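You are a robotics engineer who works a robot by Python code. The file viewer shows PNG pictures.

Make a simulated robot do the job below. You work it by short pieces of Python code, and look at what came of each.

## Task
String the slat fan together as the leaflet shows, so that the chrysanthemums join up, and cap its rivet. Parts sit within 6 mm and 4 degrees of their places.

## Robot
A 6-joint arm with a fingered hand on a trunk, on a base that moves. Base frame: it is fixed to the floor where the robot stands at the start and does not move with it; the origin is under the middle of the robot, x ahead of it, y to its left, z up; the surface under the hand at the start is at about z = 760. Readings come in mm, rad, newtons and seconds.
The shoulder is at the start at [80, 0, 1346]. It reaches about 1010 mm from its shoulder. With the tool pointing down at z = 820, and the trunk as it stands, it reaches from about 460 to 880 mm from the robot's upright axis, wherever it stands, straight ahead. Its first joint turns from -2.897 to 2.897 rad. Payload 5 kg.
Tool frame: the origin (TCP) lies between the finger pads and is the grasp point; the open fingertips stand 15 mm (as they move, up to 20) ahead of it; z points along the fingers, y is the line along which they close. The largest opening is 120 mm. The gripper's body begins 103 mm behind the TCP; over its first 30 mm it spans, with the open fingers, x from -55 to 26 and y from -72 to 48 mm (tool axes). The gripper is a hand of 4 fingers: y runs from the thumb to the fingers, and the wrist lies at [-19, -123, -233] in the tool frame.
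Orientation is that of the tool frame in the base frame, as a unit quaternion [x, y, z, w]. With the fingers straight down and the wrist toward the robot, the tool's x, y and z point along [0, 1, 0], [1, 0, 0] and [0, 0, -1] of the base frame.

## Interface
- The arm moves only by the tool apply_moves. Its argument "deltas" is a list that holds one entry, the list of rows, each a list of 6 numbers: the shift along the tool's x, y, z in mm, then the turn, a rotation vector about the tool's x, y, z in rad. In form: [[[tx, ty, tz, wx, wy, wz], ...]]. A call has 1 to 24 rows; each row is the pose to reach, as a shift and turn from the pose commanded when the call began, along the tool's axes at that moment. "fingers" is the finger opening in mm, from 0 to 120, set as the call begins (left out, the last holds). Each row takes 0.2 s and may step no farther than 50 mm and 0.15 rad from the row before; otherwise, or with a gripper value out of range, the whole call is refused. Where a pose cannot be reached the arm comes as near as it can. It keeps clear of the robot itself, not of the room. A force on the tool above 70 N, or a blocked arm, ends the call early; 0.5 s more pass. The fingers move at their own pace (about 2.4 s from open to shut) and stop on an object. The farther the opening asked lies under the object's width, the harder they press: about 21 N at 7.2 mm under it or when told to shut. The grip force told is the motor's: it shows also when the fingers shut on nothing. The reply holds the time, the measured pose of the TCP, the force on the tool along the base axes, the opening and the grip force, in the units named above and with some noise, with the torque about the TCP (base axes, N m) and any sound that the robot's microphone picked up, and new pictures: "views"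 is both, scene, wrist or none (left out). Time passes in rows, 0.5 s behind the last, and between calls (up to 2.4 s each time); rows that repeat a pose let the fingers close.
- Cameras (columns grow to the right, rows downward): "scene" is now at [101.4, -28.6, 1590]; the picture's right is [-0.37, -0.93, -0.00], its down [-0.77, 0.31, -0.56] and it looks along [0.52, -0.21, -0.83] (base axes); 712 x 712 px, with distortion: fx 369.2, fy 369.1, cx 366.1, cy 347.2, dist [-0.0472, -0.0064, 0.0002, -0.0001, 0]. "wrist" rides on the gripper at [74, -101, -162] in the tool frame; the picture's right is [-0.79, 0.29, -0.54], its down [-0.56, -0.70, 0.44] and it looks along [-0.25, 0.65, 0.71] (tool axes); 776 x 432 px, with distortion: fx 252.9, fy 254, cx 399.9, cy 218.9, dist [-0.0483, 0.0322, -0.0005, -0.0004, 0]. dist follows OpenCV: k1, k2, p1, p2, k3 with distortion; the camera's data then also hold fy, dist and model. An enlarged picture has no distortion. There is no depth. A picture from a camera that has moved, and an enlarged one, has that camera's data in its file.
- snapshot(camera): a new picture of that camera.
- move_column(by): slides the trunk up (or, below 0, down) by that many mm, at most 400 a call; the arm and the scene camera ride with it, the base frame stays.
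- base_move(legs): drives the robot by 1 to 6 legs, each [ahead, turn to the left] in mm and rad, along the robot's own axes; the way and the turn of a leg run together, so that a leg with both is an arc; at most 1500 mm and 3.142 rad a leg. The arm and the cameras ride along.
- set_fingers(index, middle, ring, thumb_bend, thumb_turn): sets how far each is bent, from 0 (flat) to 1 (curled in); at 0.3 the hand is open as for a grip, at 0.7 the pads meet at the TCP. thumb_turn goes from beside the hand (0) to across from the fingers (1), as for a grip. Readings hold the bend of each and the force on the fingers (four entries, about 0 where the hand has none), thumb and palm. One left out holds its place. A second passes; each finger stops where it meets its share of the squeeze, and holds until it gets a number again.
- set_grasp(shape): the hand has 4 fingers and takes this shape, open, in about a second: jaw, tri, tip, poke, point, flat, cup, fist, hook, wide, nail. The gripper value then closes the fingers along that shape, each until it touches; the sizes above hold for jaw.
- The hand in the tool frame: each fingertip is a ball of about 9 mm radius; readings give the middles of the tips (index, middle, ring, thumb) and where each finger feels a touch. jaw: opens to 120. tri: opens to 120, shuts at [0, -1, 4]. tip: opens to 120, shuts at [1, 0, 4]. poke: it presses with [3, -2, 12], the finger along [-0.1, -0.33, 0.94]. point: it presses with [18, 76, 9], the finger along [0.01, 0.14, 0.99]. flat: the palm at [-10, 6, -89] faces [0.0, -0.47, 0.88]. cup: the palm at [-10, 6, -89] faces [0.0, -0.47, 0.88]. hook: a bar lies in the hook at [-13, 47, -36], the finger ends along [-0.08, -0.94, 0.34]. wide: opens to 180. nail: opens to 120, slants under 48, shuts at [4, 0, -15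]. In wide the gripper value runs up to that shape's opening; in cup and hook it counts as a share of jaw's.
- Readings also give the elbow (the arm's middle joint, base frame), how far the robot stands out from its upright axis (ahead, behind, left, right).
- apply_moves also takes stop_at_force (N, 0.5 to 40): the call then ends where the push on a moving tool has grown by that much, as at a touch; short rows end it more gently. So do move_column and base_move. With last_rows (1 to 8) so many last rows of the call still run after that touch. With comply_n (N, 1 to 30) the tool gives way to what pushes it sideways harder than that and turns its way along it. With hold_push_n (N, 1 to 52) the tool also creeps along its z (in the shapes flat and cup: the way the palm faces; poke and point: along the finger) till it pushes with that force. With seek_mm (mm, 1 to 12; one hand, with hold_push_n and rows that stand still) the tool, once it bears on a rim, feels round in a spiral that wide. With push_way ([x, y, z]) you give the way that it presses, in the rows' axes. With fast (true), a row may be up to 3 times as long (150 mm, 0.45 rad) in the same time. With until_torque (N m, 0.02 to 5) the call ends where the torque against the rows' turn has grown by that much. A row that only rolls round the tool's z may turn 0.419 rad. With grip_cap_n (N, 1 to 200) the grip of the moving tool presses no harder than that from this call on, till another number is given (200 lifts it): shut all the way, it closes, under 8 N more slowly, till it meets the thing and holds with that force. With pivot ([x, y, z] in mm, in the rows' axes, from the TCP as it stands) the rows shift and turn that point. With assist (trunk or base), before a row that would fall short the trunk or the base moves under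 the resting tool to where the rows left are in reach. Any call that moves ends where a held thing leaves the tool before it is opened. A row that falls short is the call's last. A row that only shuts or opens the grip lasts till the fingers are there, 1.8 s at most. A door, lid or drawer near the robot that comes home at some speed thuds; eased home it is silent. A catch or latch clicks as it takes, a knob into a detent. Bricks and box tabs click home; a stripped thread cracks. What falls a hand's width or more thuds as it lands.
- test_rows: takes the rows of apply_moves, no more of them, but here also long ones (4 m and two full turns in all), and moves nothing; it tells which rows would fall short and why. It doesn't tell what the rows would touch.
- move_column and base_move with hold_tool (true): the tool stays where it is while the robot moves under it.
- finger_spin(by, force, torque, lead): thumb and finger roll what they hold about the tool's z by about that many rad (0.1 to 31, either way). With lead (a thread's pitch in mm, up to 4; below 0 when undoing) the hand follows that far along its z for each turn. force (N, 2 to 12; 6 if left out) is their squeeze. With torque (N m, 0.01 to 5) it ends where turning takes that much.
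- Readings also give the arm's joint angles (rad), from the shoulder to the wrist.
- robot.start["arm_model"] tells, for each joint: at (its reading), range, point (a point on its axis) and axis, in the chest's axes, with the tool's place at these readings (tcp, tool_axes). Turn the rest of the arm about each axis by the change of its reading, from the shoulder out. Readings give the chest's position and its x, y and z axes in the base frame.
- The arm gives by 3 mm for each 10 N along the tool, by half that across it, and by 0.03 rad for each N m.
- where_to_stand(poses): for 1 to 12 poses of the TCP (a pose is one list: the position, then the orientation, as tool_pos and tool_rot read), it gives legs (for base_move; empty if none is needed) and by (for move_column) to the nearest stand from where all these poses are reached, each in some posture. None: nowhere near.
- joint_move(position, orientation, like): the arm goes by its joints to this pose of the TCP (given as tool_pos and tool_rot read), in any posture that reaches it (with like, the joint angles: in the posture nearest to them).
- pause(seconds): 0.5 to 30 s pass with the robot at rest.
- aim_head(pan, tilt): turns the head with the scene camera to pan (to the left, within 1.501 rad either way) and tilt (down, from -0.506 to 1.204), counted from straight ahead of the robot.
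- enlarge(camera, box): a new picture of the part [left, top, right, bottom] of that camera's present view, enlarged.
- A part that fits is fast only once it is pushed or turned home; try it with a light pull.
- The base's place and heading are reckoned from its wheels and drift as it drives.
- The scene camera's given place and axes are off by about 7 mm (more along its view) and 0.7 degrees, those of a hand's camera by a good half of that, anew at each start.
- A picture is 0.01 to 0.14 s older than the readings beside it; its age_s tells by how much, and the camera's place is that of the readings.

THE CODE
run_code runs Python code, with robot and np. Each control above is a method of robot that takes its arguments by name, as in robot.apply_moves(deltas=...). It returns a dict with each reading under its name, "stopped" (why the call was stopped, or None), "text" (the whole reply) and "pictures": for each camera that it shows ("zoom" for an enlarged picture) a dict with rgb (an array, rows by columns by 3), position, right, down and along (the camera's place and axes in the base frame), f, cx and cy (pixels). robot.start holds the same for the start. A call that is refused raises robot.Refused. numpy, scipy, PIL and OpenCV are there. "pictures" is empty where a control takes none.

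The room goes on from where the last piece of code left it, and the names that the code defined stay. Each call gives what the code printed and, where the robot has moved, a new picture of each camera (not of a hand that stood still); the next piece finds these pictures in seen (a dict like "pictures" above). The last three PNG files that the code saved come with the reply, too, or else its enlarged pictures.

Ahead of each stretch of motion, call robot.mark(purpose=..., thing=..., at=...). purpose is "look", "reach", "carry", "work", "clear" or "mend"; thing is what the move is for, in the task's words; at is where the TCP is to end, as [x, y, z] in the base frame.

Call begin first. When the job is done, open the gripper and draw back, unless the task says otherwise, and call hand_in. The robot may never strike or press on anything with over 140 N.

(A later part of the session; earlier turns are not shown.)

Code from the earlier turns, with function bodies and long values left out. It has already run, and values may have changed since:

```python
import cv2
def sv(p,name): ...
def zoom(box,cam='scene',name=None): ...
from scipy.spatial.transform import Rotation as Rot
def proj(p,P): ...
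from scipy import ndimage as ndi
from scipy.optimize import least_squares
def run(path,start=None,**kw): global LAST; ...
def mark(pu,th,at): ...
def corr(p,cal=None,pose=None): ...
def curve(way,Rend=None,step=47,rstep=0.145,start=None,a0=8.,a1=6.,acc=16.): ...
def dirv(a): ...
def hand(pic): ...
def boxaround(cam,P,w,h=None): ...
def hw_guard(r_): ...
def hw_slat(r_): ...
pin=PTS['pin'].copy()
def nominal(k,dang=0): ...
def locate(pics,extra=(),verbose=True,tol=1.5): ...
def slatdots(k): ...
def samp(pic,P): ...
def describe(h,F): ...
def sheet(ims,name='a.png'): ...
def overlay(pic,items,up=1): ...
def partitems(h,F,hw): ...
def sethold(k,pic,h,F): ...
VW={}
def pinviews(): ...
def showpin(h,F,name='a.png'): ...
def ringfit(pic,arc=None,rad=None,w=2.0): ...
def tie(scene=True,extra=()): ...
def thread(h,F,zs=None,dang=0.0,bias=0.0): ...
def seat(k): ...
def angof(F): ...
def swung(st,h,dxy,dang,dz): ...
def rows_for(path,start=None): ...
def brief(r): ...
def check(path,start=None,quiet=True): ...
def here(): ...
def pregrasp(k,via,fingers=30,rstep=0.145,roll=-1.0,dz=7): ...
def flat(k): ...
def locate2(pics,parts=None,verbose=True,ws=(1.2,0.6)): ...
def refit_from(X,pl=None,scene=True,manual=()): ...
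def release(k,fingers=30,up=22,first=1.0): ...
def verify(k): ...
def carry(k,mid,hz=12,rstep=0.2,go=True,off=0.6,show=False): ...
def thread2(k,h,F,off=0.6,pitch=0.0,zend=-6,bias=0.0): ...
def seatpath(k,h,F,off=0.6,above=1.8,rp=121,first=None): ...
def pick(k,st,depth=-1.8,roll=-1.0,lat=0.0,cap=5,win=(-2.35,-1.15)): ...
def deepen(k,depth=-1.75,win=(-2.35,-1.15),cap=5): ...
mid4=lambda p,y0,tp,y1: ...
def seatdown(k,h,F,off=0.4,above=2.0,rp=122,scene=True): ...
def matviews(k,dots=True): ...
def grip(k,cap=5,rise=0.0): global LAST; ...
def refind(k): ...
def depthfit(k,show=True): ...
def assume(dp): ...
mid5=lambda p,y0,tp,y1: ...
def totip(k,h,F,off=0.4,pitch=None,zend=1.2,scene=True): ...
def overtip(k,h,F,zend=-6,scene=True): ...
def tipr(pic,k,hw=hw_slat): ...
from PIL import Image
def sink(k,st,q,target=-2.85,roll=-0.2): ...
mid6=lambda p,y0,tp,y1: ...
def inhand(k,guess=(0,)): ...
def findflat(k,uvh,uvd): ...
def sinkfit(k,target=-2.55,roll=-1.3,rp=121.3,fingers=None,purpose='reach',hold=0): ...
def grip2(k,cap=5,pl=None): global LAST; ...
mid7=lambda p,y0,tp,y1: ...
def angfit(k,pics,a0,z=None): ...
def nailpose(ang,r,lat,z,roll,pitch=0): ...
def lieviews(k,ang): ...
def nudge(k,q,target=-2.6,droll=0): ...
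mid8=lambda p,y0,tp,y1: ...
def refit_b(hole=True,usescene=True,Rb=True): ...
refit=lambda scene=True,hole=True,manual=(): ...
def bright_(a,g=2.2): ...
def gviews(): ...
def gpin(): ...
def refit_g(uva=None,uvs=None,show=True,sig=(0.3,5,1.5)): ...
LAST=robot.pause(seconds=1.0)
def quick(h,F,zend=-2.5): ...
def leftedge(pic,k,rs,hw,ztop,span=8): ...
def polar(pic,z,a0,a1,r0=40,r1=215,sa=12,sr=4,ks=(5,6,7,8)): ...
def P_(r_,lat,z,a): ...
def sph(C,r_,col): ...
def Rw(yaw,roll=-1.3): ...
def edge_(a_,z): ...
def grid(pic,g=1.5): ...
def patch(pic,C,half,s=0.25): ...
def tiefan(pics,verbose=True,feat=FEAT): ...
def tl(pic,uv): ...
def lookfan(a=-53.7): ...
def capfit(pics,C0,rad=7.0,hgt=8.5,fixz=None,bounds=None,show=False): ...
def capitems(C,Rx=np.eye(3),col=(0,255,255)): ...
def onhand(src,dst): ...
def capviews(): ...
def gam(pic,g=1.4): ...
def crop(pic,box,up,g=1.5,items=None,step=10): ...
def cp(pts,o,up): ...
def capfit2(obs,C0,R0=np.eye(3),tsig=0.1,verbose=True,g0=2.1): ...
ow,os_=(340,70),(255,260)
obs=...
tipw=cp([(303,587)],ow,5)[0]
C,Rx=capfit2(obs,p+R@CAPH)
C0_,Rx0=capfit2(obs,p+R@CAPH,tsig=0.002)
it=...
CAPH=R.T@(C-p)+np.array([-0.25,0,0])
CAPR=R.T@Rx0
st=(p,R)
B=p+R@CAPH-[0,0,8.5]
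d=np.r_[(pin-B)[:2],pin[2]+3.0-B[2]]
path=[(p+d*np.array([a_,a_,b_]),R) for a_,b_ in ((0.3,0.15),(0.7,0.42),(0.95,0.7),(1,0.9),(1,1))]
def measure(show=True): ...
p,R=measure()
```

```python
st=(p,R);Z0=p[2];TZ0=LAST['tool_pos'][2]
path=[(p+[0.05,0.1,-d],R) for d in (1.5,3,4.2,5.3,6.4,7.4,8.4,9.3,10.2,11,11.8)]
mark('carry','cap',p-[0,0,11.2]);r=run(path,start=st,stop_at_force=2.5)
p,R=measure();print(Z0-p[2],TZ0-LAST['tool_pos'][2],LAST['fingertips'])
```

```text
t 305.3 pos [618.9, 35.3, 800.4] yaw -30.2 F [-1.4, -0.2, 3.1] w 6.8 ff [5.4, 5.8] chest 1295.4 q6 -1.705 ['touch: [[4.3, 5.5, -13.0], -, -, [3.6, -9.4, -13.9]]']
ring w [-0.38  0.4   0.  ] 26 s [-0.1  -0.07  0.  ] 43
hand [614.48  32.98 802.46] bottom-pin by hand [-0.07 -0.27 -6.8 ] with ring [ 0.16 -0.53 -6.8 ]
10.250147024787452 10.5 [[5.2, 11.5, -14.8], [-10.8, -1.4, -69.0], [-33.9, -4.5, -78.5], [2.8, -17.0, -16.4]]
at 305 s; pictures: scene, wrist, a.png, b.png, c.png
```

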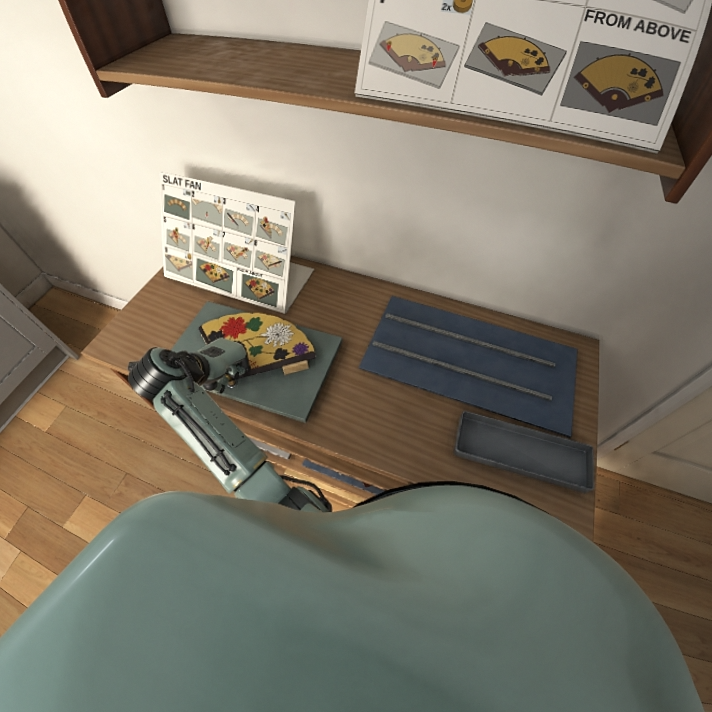

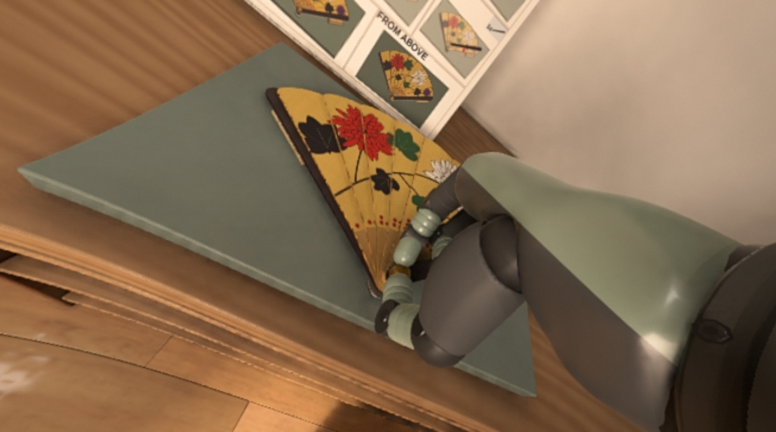

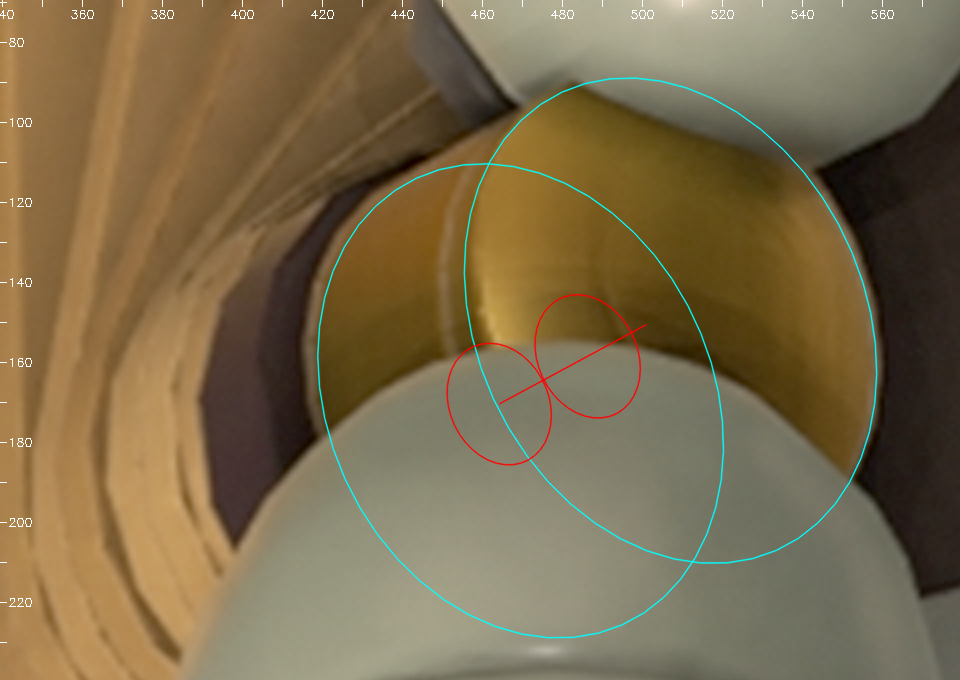

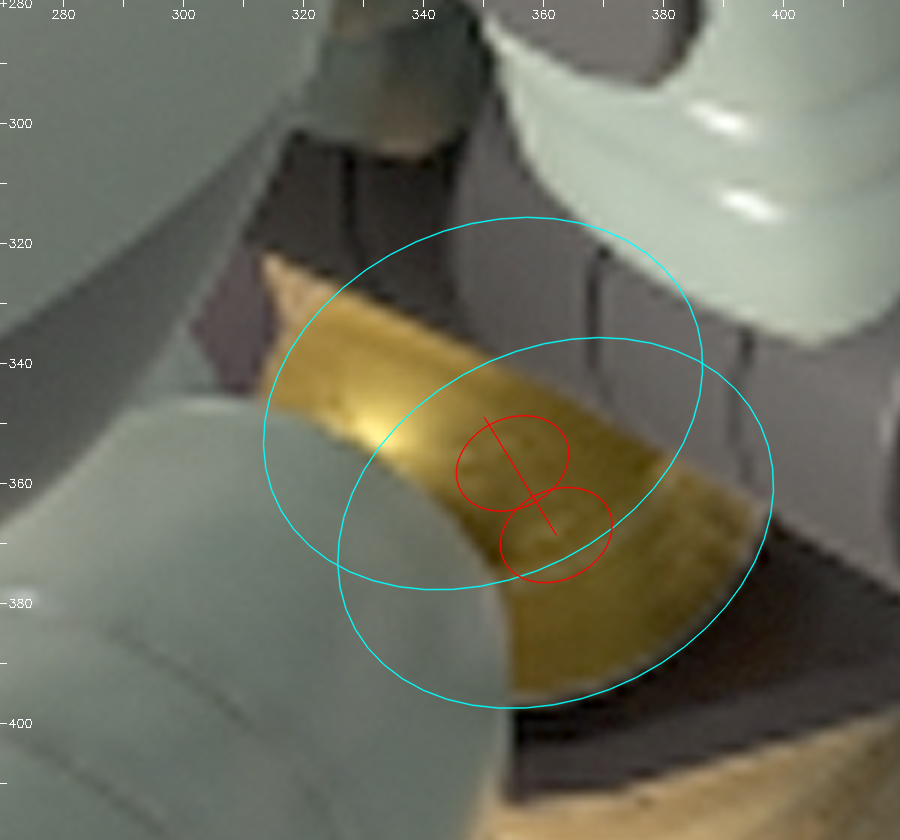

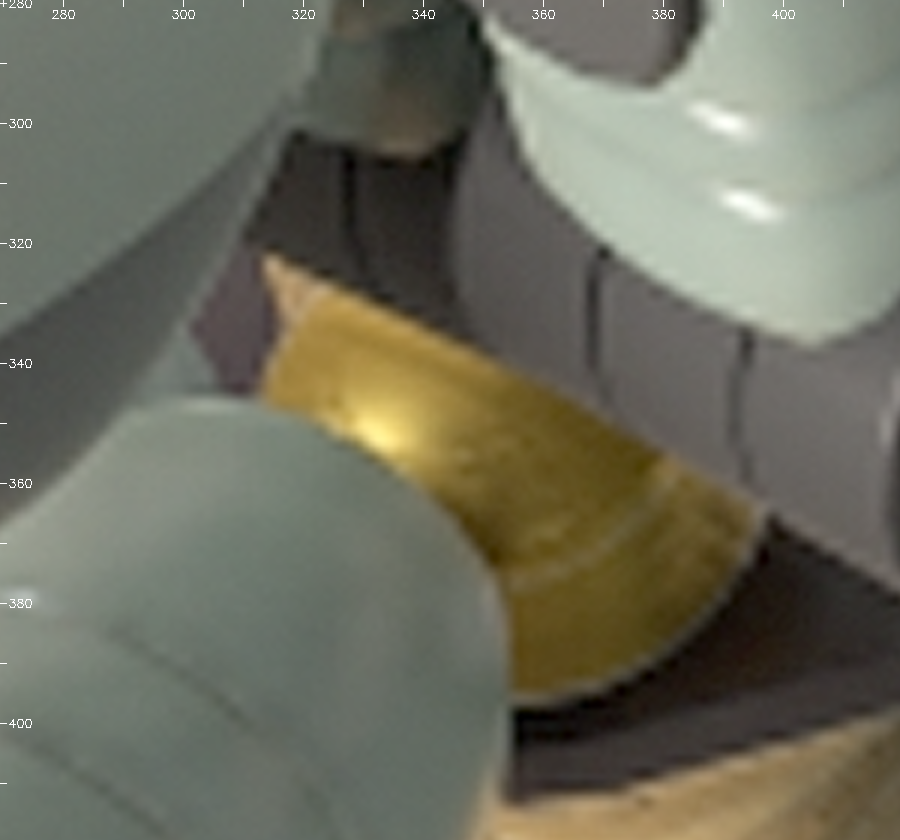

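```python
st=(p,R);Z1=p[2]
path=[(p+[-0.1,0,-d],R) for d in (0.1,0.3,0.8,1.4,2.0,2.6,3.2,3.7,4.2,4.2)]
mark('work','cap',p-[0,0,1]);r=run(path,start=st,stop_at_force=13,fingers=0,grip_cap_n=16)
p,R=measure();print(Z1-p[2],LAST['fingertips'],LAST['gripper_force'])
```

```text
t 307.1 pos [618.3, 35.8, 802.1] yaw -30.3 F [3.0, 1.4, 4.1] w 3.8 ff [13.6, 12.2] chest 1295.4 q6 -1.702 ['touch: [[2.2, 4.3, -6.9], -, -, [1.8, -9.3, -8.1]]', 'heard: snap', "stopped in row 6: the force on the tool changed by as much as was asked; the commanded pose now lies on the row's line, as far along as the tool got"]
ring w [-0.23  0.44  0.  ] 25 s [-0.01 -0.16  0.  ] 43
hand [615.55  33.74 803.52] bottom-pin by hand [ 0.94  0.46 -5.72] with ring [ 1.02  0.16 -5.72]
-1.06208105876442 [[6.4, 8.5, -14.2], [-10.8, -2.1, -70.1], [-33.9, -4.5, -78.5], [2.4, -14.3, -17.4]] 16.1
at 307 s; pictures: scene, wrist, a.png, b.png, c.png
```

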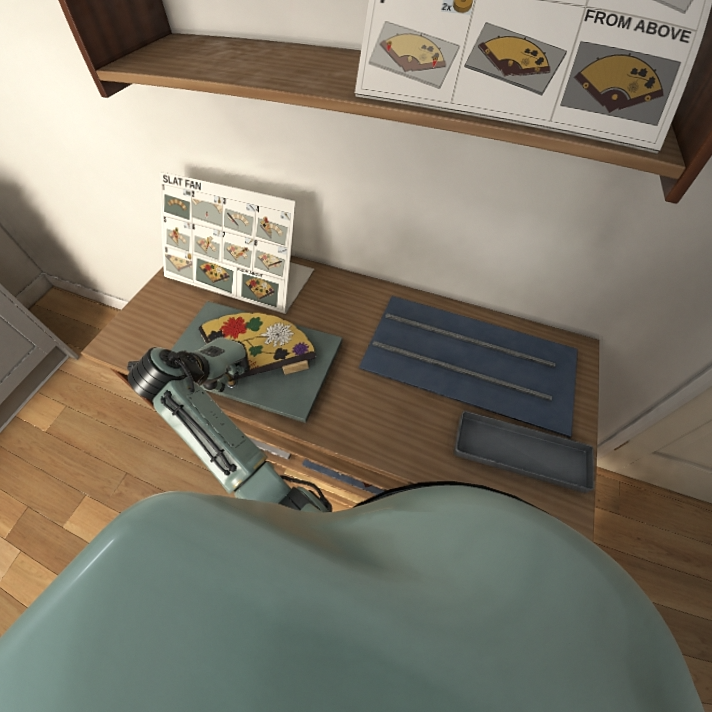

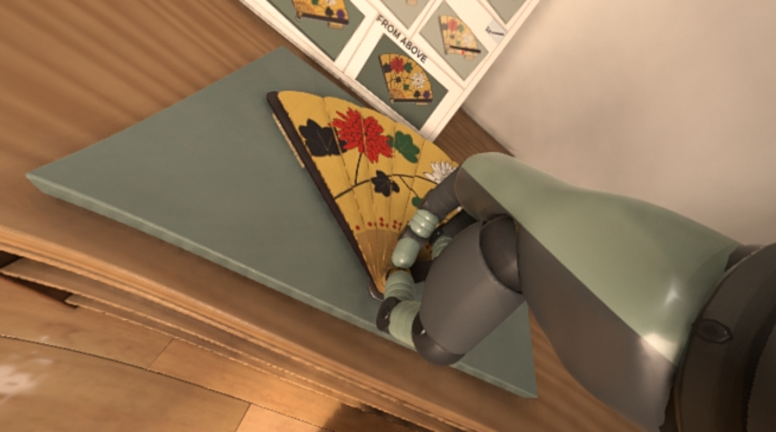

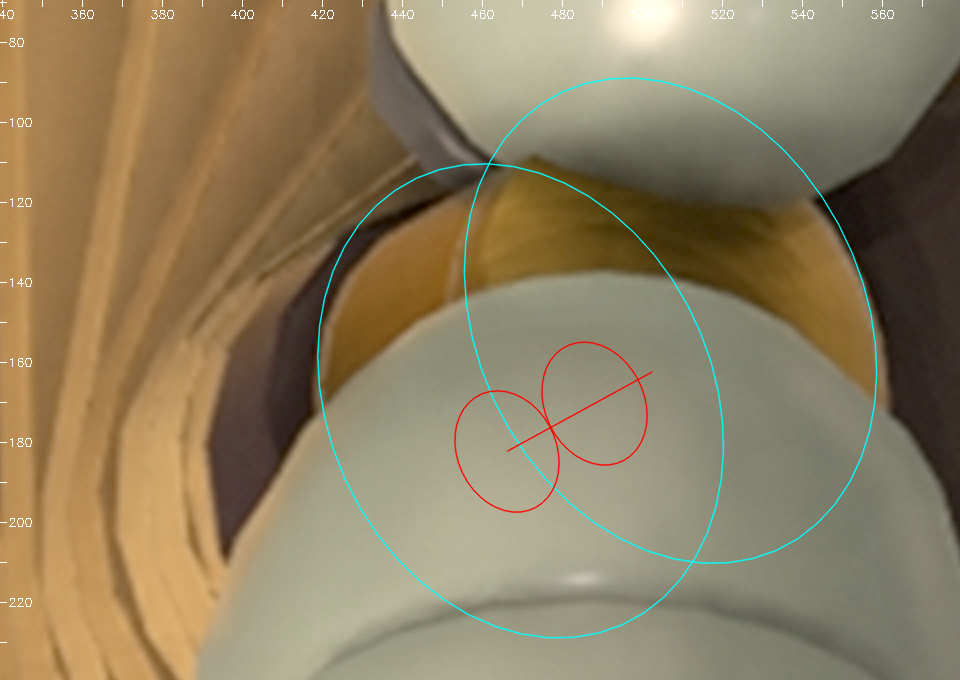

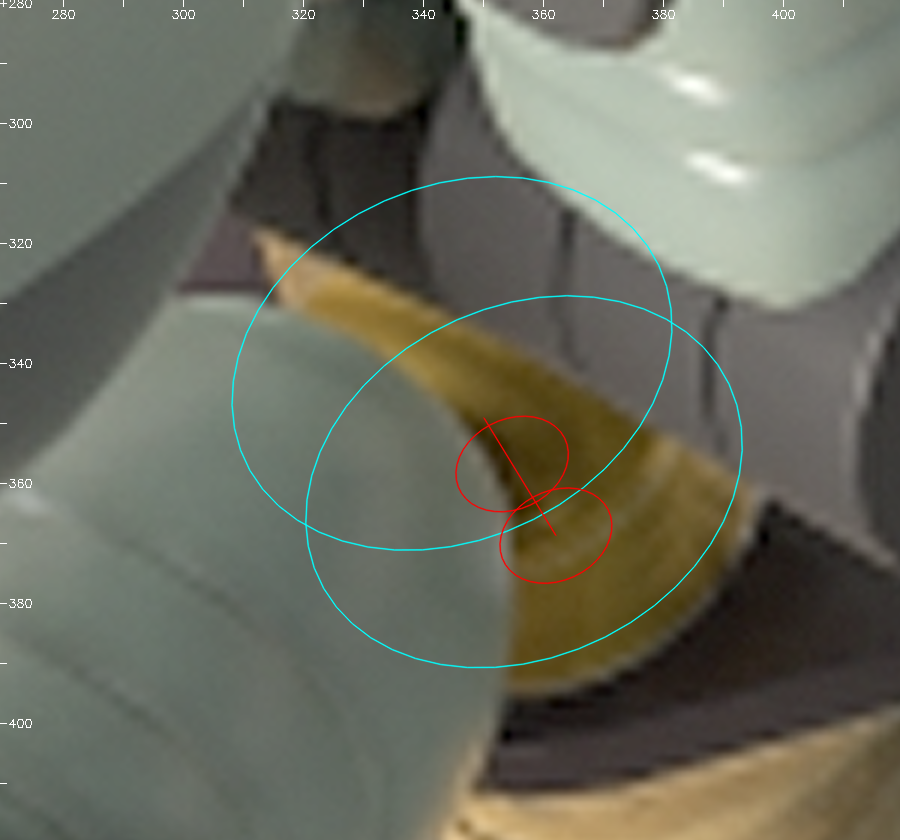

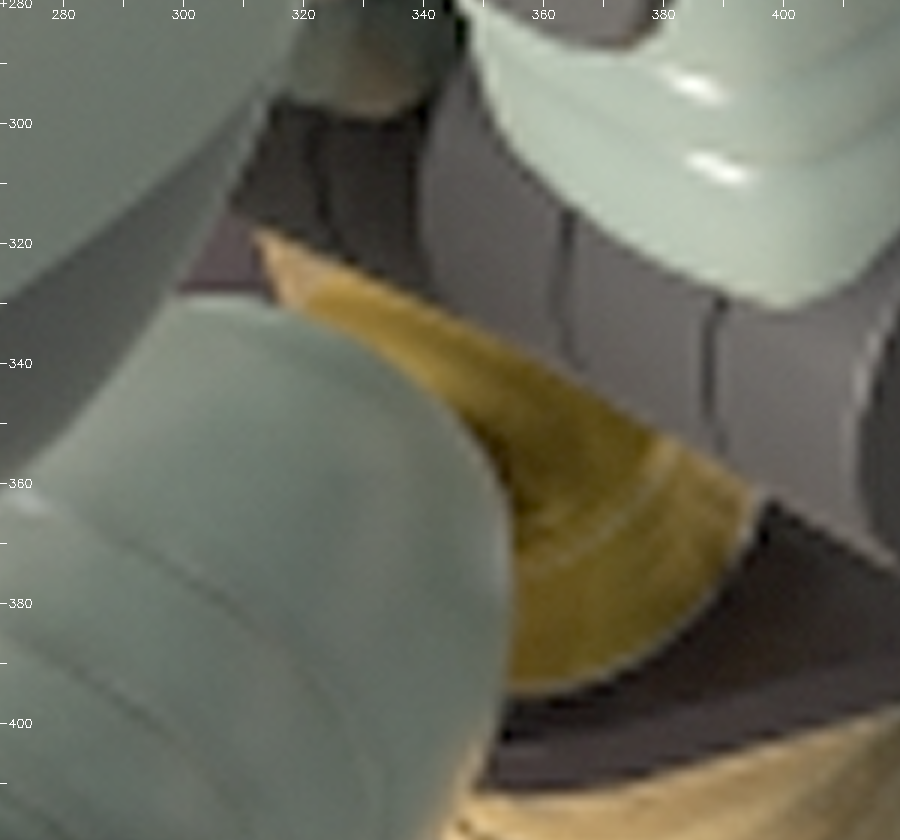

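```python
st=(p,R);Z2=p[2];S_before=VW['s']
path=[(p+[0.35*min(1,d),0.15*min(1,d),d],R) for d in (0.6,1.2,1.7,2.1,2.1,2.1)]
mark('work','cap',p+[0,0,1]);r=run(path,start=st,stop_at_force=7)
p,R=measure();print(p[2]-Z2,LAST['fingertips'],LAST['gripper_force'])
Image.fromarray(np.hstack([crop(S_before,(290,300,440,490),4),crop(VW['s'],(290,300,440,490),4)])).save('b.png')
```

```text
t 308.4 pos [618.4, 35.4, 802.9] yaw -30.3 F [2.6, 2.5, 0.9] w 2.6 ff [13.2, 11.1] chest 1295.4 q6 -1.707 ['mean force: [2.88, 1.44, 0.92]', 'touch: [[1.7, 3.3, -7.3], -, -, [2.5, -8.7, -7.3]]']
ring w [-0.3   0.63  0.  ] 26 s [-0.03 -0.05  0.  ] 43
hand [615.21  33.75 804.77] bottom-pin by hand [ 0.62  0.47 -4.48] with ring [ 0.77 -0.01 -4.48]
1.2431213874796185 [[6.4, 8.5, -14.2], [-10.8, -2.1, -70.1], [-33.9, -4.5, -78.5], [2.4, -14.3, -17.4]] 15.7
at 308 s; pictures: scene, wrist, a.png, c.png, b.png
```

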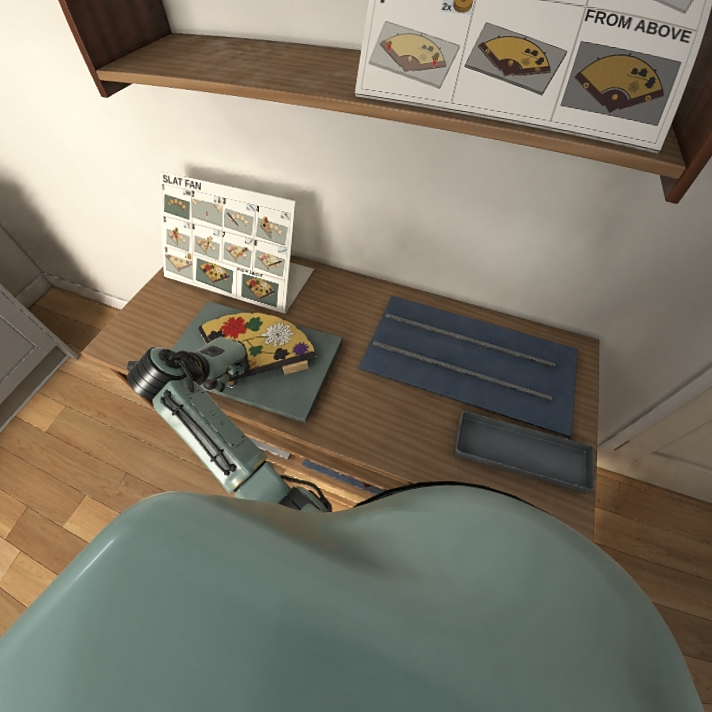

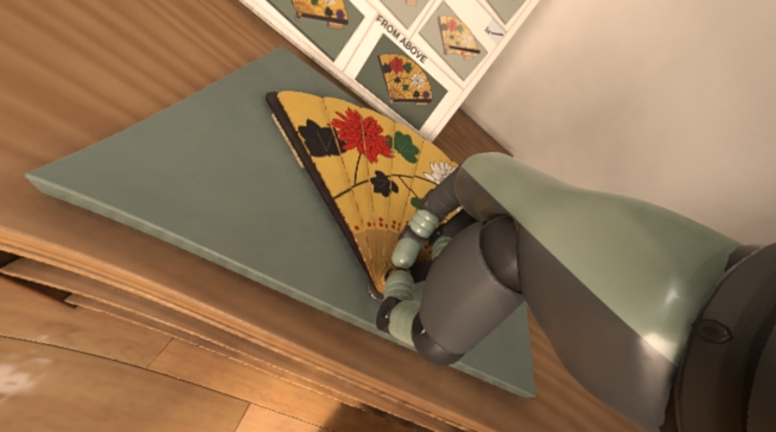

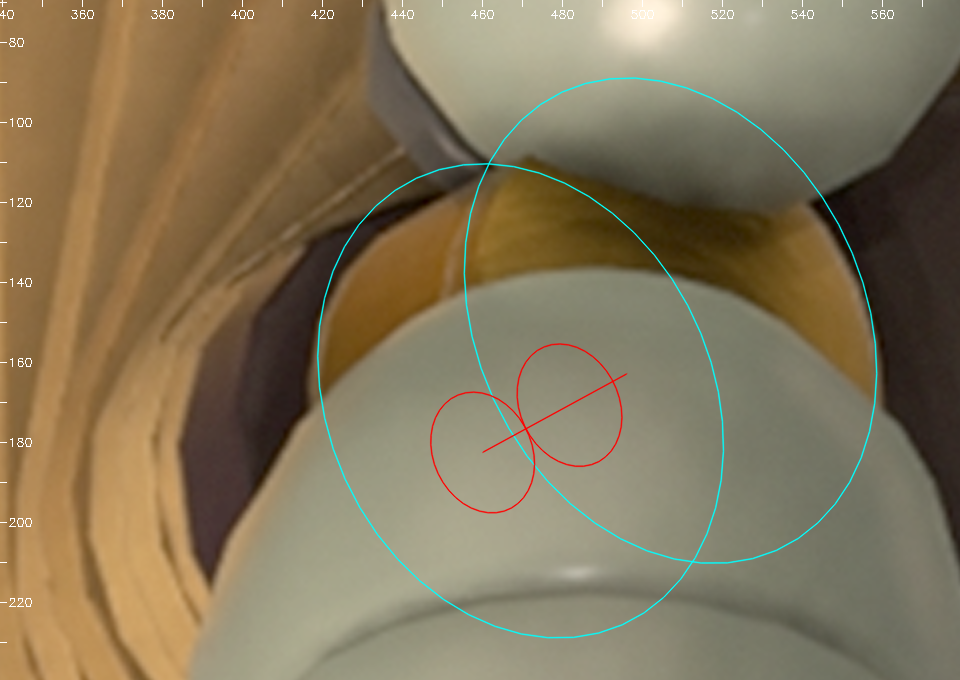

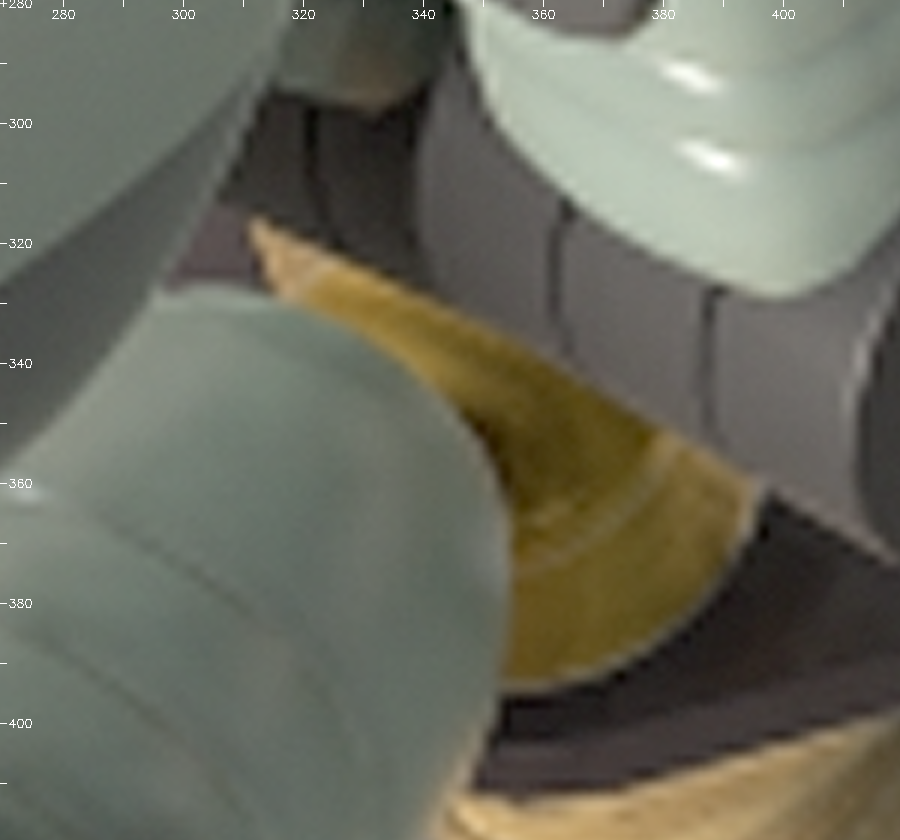

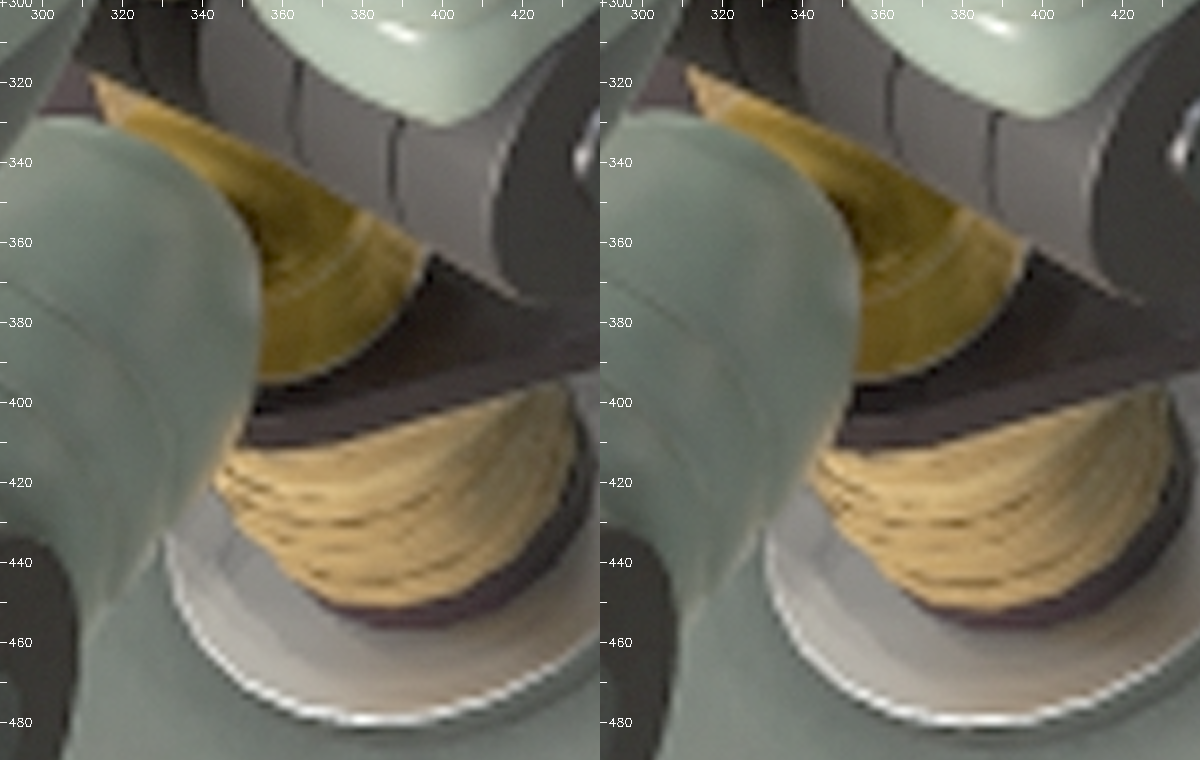

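```python
st=(p,R);Z3=p[2]
path=[(p+[0.15*d,0.08*d,d],R) for d in (0.6,1.2,1.7,1.7,1.7)]
mark('work','cap',p+[0,0,1]);r=run(path,start=st,stop_at_force=4)
p,R=measure(False);print(p[2]-Z3,LAST['fingertips'],LAST['gripper_force'])
Image.fromarray(np.hstack([crop(S_before,(290,300,440,490),4),crop(VW['s'],(290,300,440,490),4)])).save('b.png')
```

```text
t 309.6 pos [618.7, 35.7, 803.0] yaw -30.3 F [1.1, -0.1, -2.2] w 2.5 ff [11.6, 11.2] chest 1295.4 q6 -1.707 ['mean force: [1.24, 0.47, -1.42]', 'touch: [[1.3, 3.5, -6.9], -, -, [2.1, -9.4, -8.3]]']
ring w [-0.37  0.51  0.  ] 26 s [-0.06 -0.05  0.  ] 43
hand [615.45  33.91 805.  ] bottom-pin by hand [ 0.86  0.64 -4.25] with ring [ 1.08  0.27 -4.25]
0.23025125018205017 [[5.6, 8.7, -14.0], [-10.8, -2.1, -70.1], [-33.9, -4.5, -78.5], [2.4, -14.3, -17.4]] 15.4
at 310 s; pictures: scene, wrist, b.png
```

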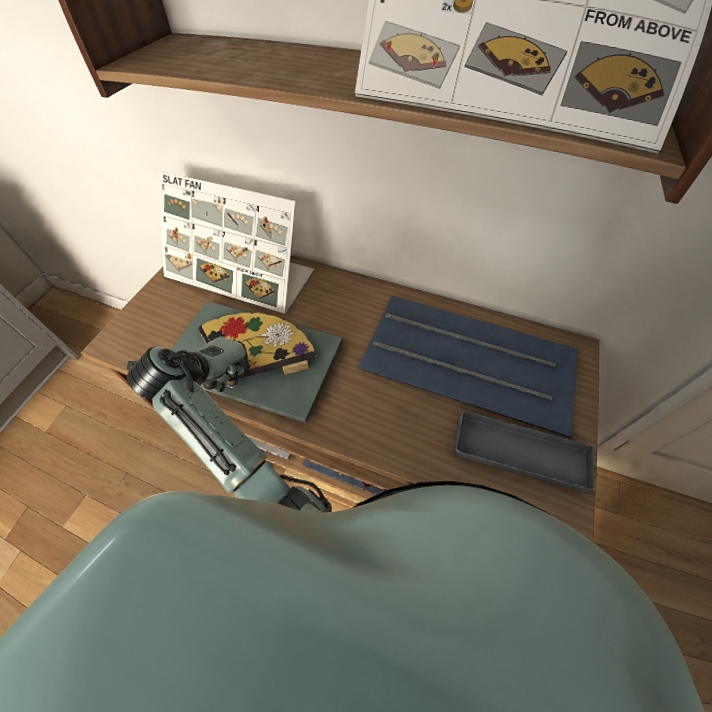

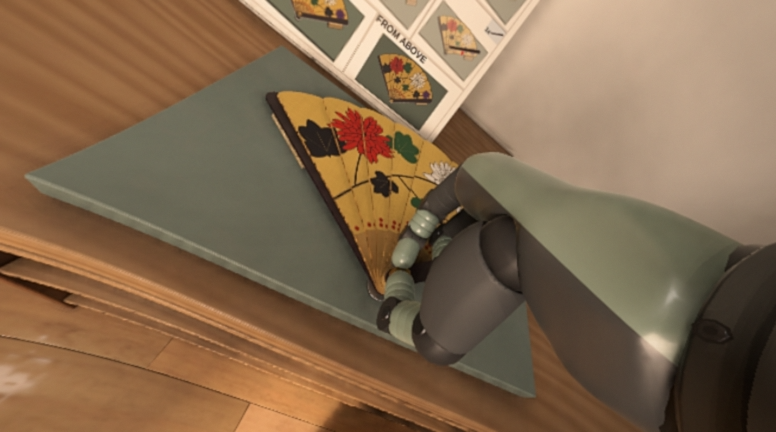

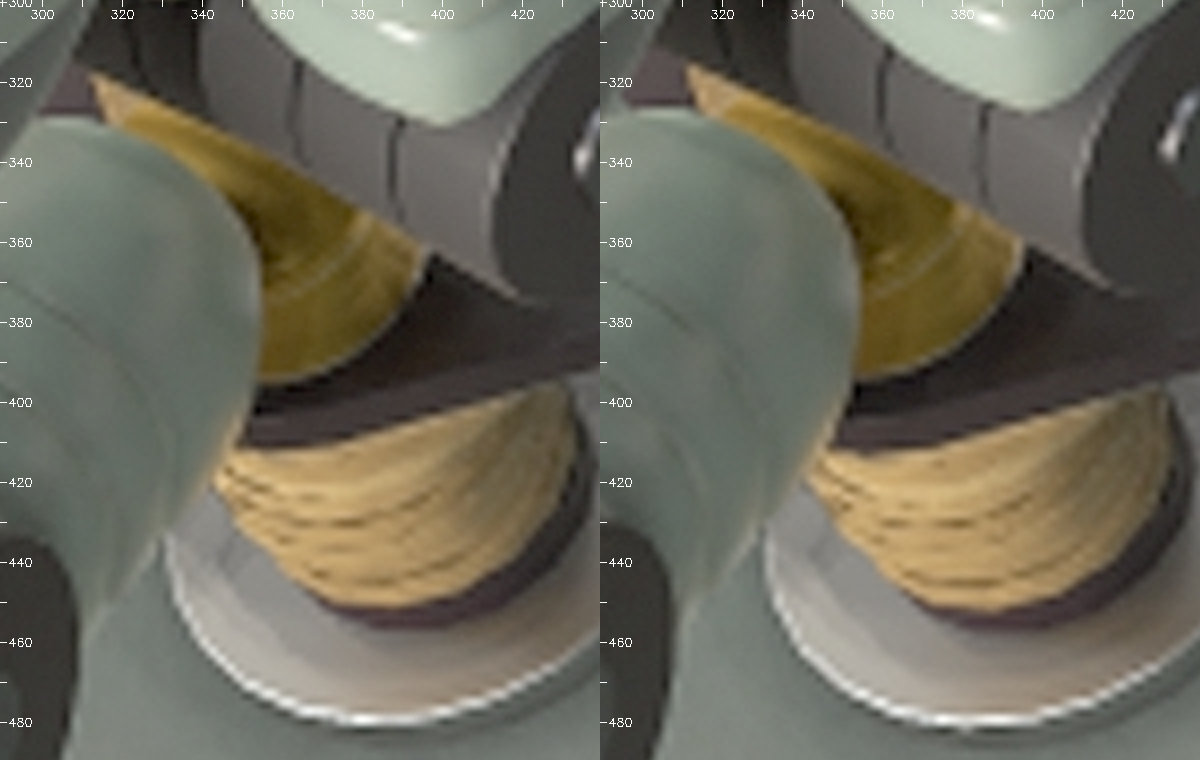

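```python
st=(p,R)
path=[(p+[0,0,d],R) for d in (0,0,0.3,2,7)]
q0=path[-1][0];E=np.array([545,-250,930.])
path+=curve([(q0[0],q0[1]-2,845,-30),(590,-60,905,-30),tuple(E)+(-30,)],None,start=(q0,R),a0=11,a1=5,acc=11)
check(path);mark('clear','cap',E);r=run(path,start=st,fingers=36)
VW['s']=zoom(boxaround('scene',pin+90*dirv(-25),140),'scene','a.png')
VW['h']=zoom(boxaround('scene',pin+[0,0,-10],24));Image.fromarray(crop(VW['h'],(270,260,470,480),4,items=capitems(np.r_[pin[:2],seat(9)+9.2]))).save('b.png')
sv({'rgb':polar(VW['s'],seat(5),38,-95,sa=9,ks=range(10))},'c.png')
```

```text
17 rows; min margins [182.11   0.01 899.71] [ 0 13 16]
t 314.6 pos [548.1, -249.1, 932.2] yaw -29.6 F [-0.1, -0.3, -0.9] w 36.0 ff [0.0, 0.1] chest 1295.4 q6 -1.986 []
at 315 s; pictures: scene, wrist, a.png, b.png, c.png
```

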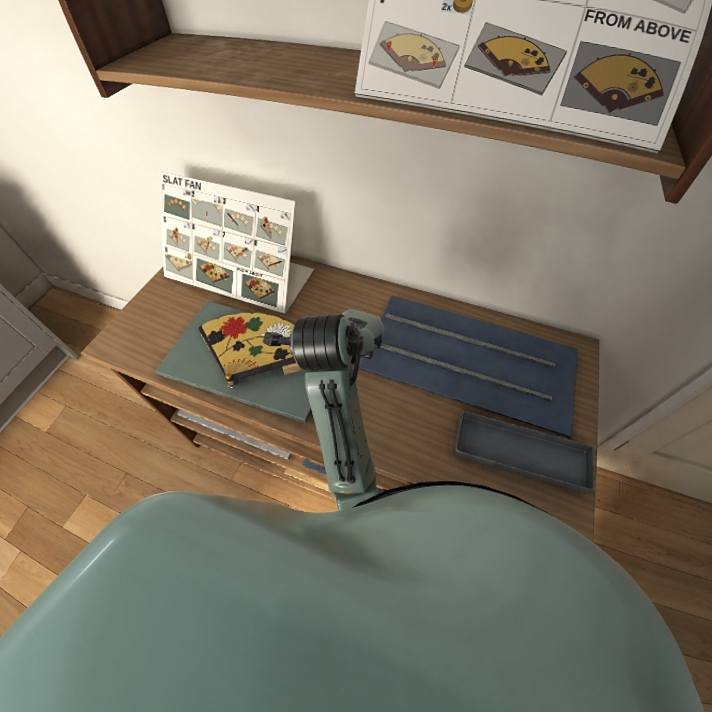

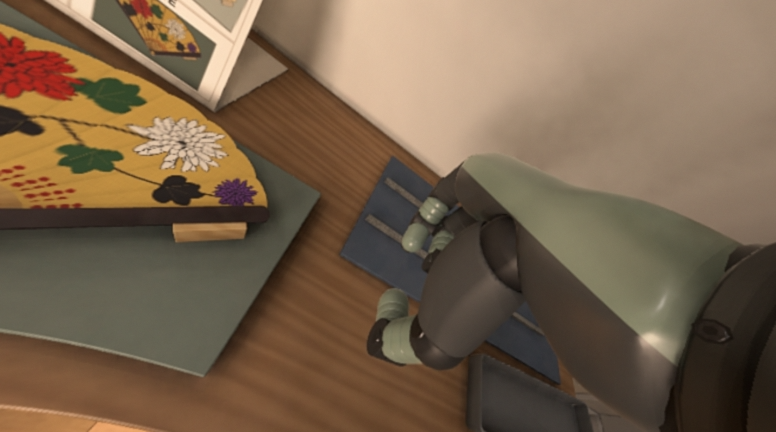

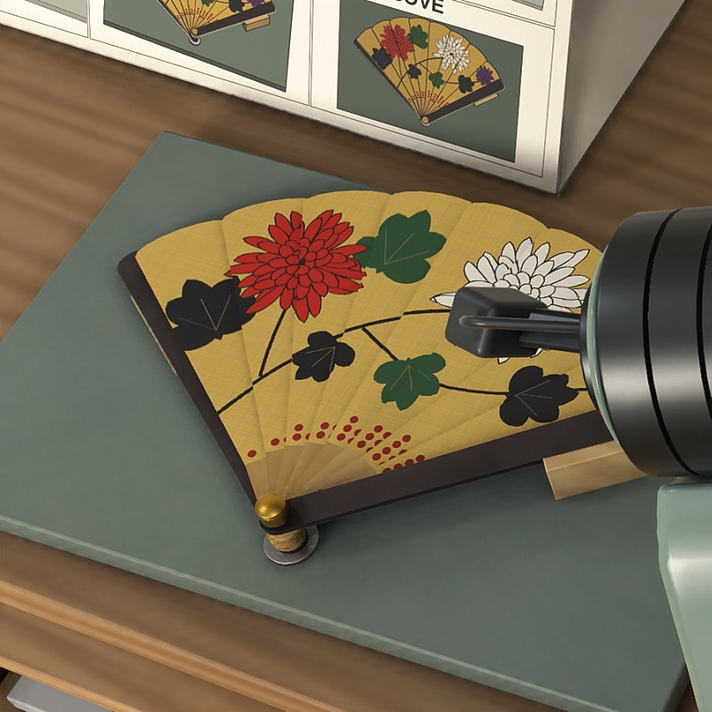

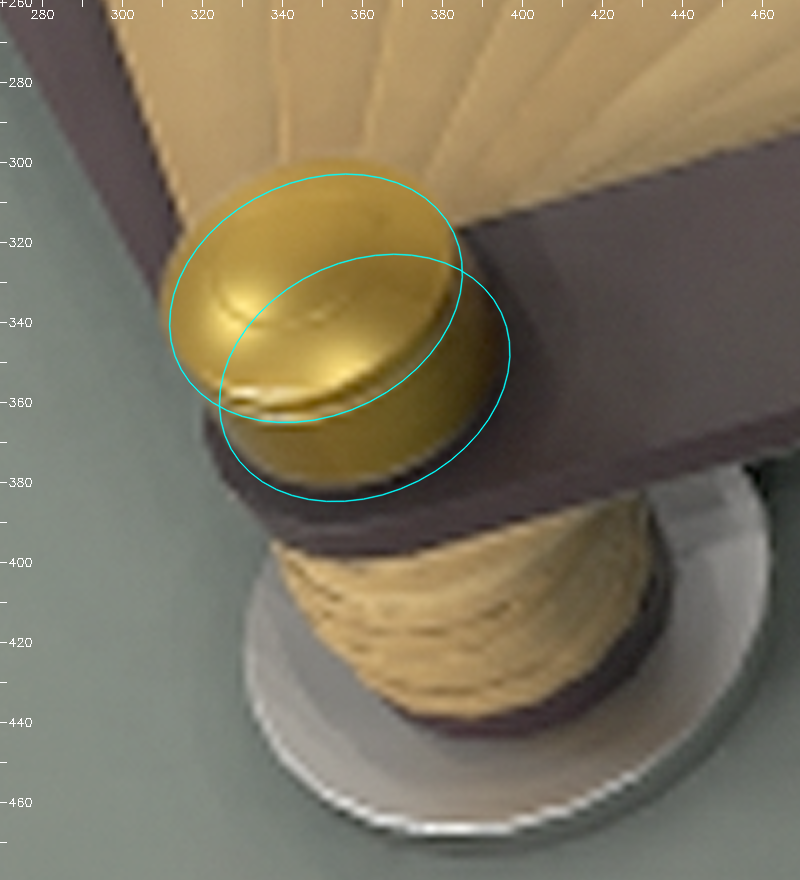

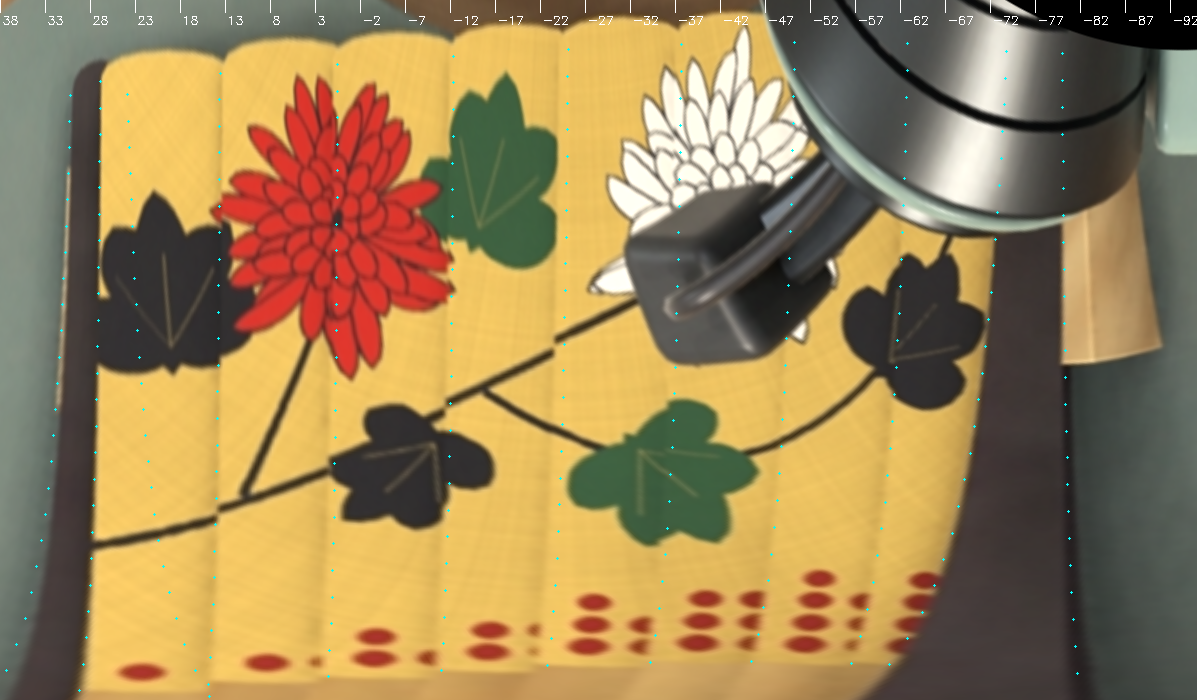

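```python
uv,off,_,n_,m=ringfit(VW['h'],(130,300),12.95);print('ring',off,n_,m);locate([VW['h']],[(VW['h'],'ring',uv,0.3)])
def edgeang(pic,k,rs,hw=hw_slat,sg=1):
    h,F=nominal(k);ys=np.arange(-7,7,0.1)
    P=h+np.array(rs)[:,None,None]*F[:,0]+(sg*hw(np.array(rs))[:,None]+ys[None]*np.array(rs)[:,None]/150)[...,None]*F[:,1]
    v,uv,ok=samp(pic,P);g=np.median(ndi.gaussian_filter1d(v[ok].sum(2),2,axis=1,order=1),0);j=np.argmax(np.abs(g[8:-8]))+8
    return np.degrees(ys[j]/150),ok.sum()
A_=zoom(boxaround('scene',pin+120*dirv(5)+[0,0,-20],90));B_=zoom(boxaround('scene',pin+90*dirv(-50)+[0,0,-12],90))
for k in range(10):
    pic=A_ if k<=5 else B_
    rs=np.arange(70,200,3.) if k<=5 else np.arange(62,112,2.)
    if k==0: rs=np.arange(60,120,3.)
    a_,n=edgeang(pic,k,rs,hw_slat if 1<=k<=8 else hw_guard);print('part',k,'off by %.2f deg = %.1f mm at the tip'%(a_,np.radians(a_)*208),n)
Wz=zoom([0,40,300,260],'wrist','a.png')
sv({'rgb':overlay(A_,[partitems(*nominal(k),hw_slat if k else hw_guard)[1] for k in range(0,7)])},'b.png')
z=zoom([140,160,620,500],'scene','c.png')
```

```text
ring [0.16 0.   0.  ] 43 0.04824720899603285
s n 1 corr [-0.06 -0.01 -0.02  0.   -0.04  0.01] rms 0.01
part 0 off by -0.53 deg = -1.9 mm at the tip 20
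part 1 off by -0.00 deg = -0.0 mm at the tip 44
part 2 off by -0.19 deg = -0.7 mm at the tip 44
part 3 off by 0.65 deg = 2.4 mm at the tip 44
part 4 off by 0.53 deg = 1.9 mm at the tip 44
part 5 off by 1.07 deg = 3.9 mm at the tip 44
part 6 off by 0.46 deg = 1.7 mm at the tip 25
part 7 off by -0.19 deg = -0.7 mm at the tip 25
part 8 off by -0.19 deg = -0.7 mm at the tip 25
part 9 off by -0.42 deg = -1.5 mm at the tip 25
at 315 s; pictures: a.png, b.png, c.png
```

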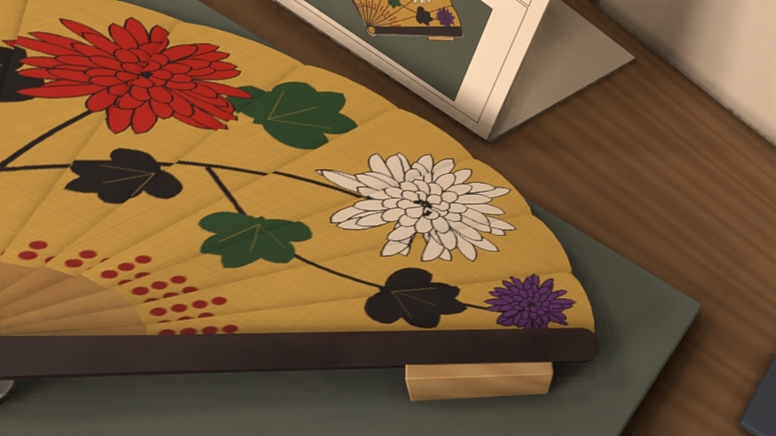

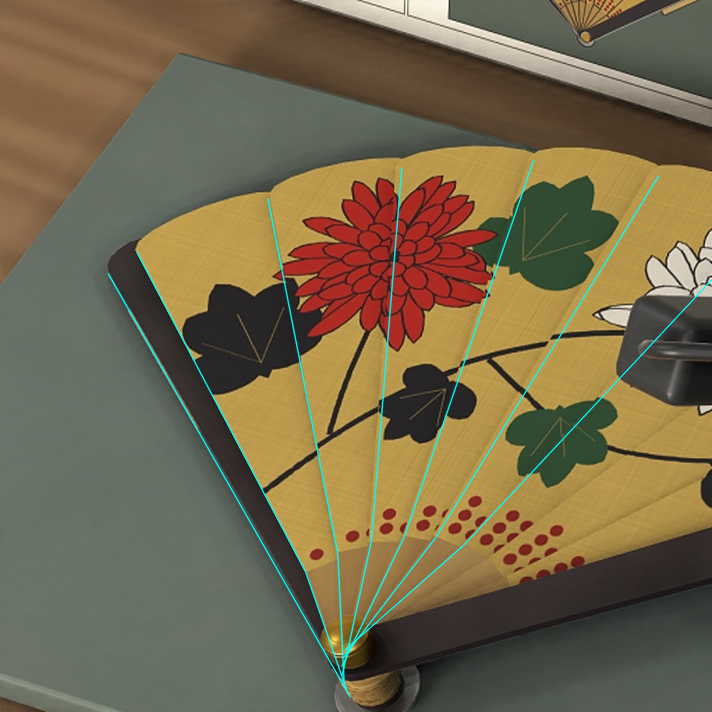

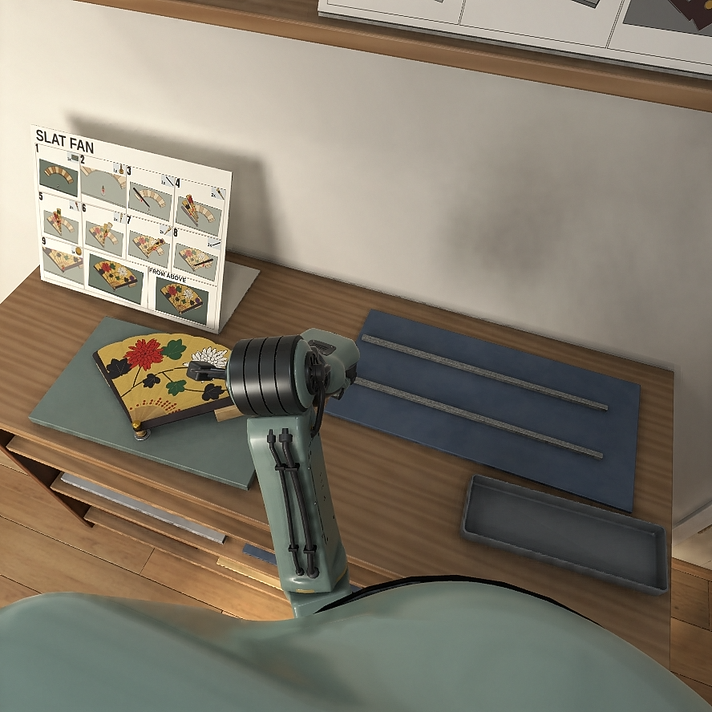

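Request:
hand_in()

```text
Handed in.
```

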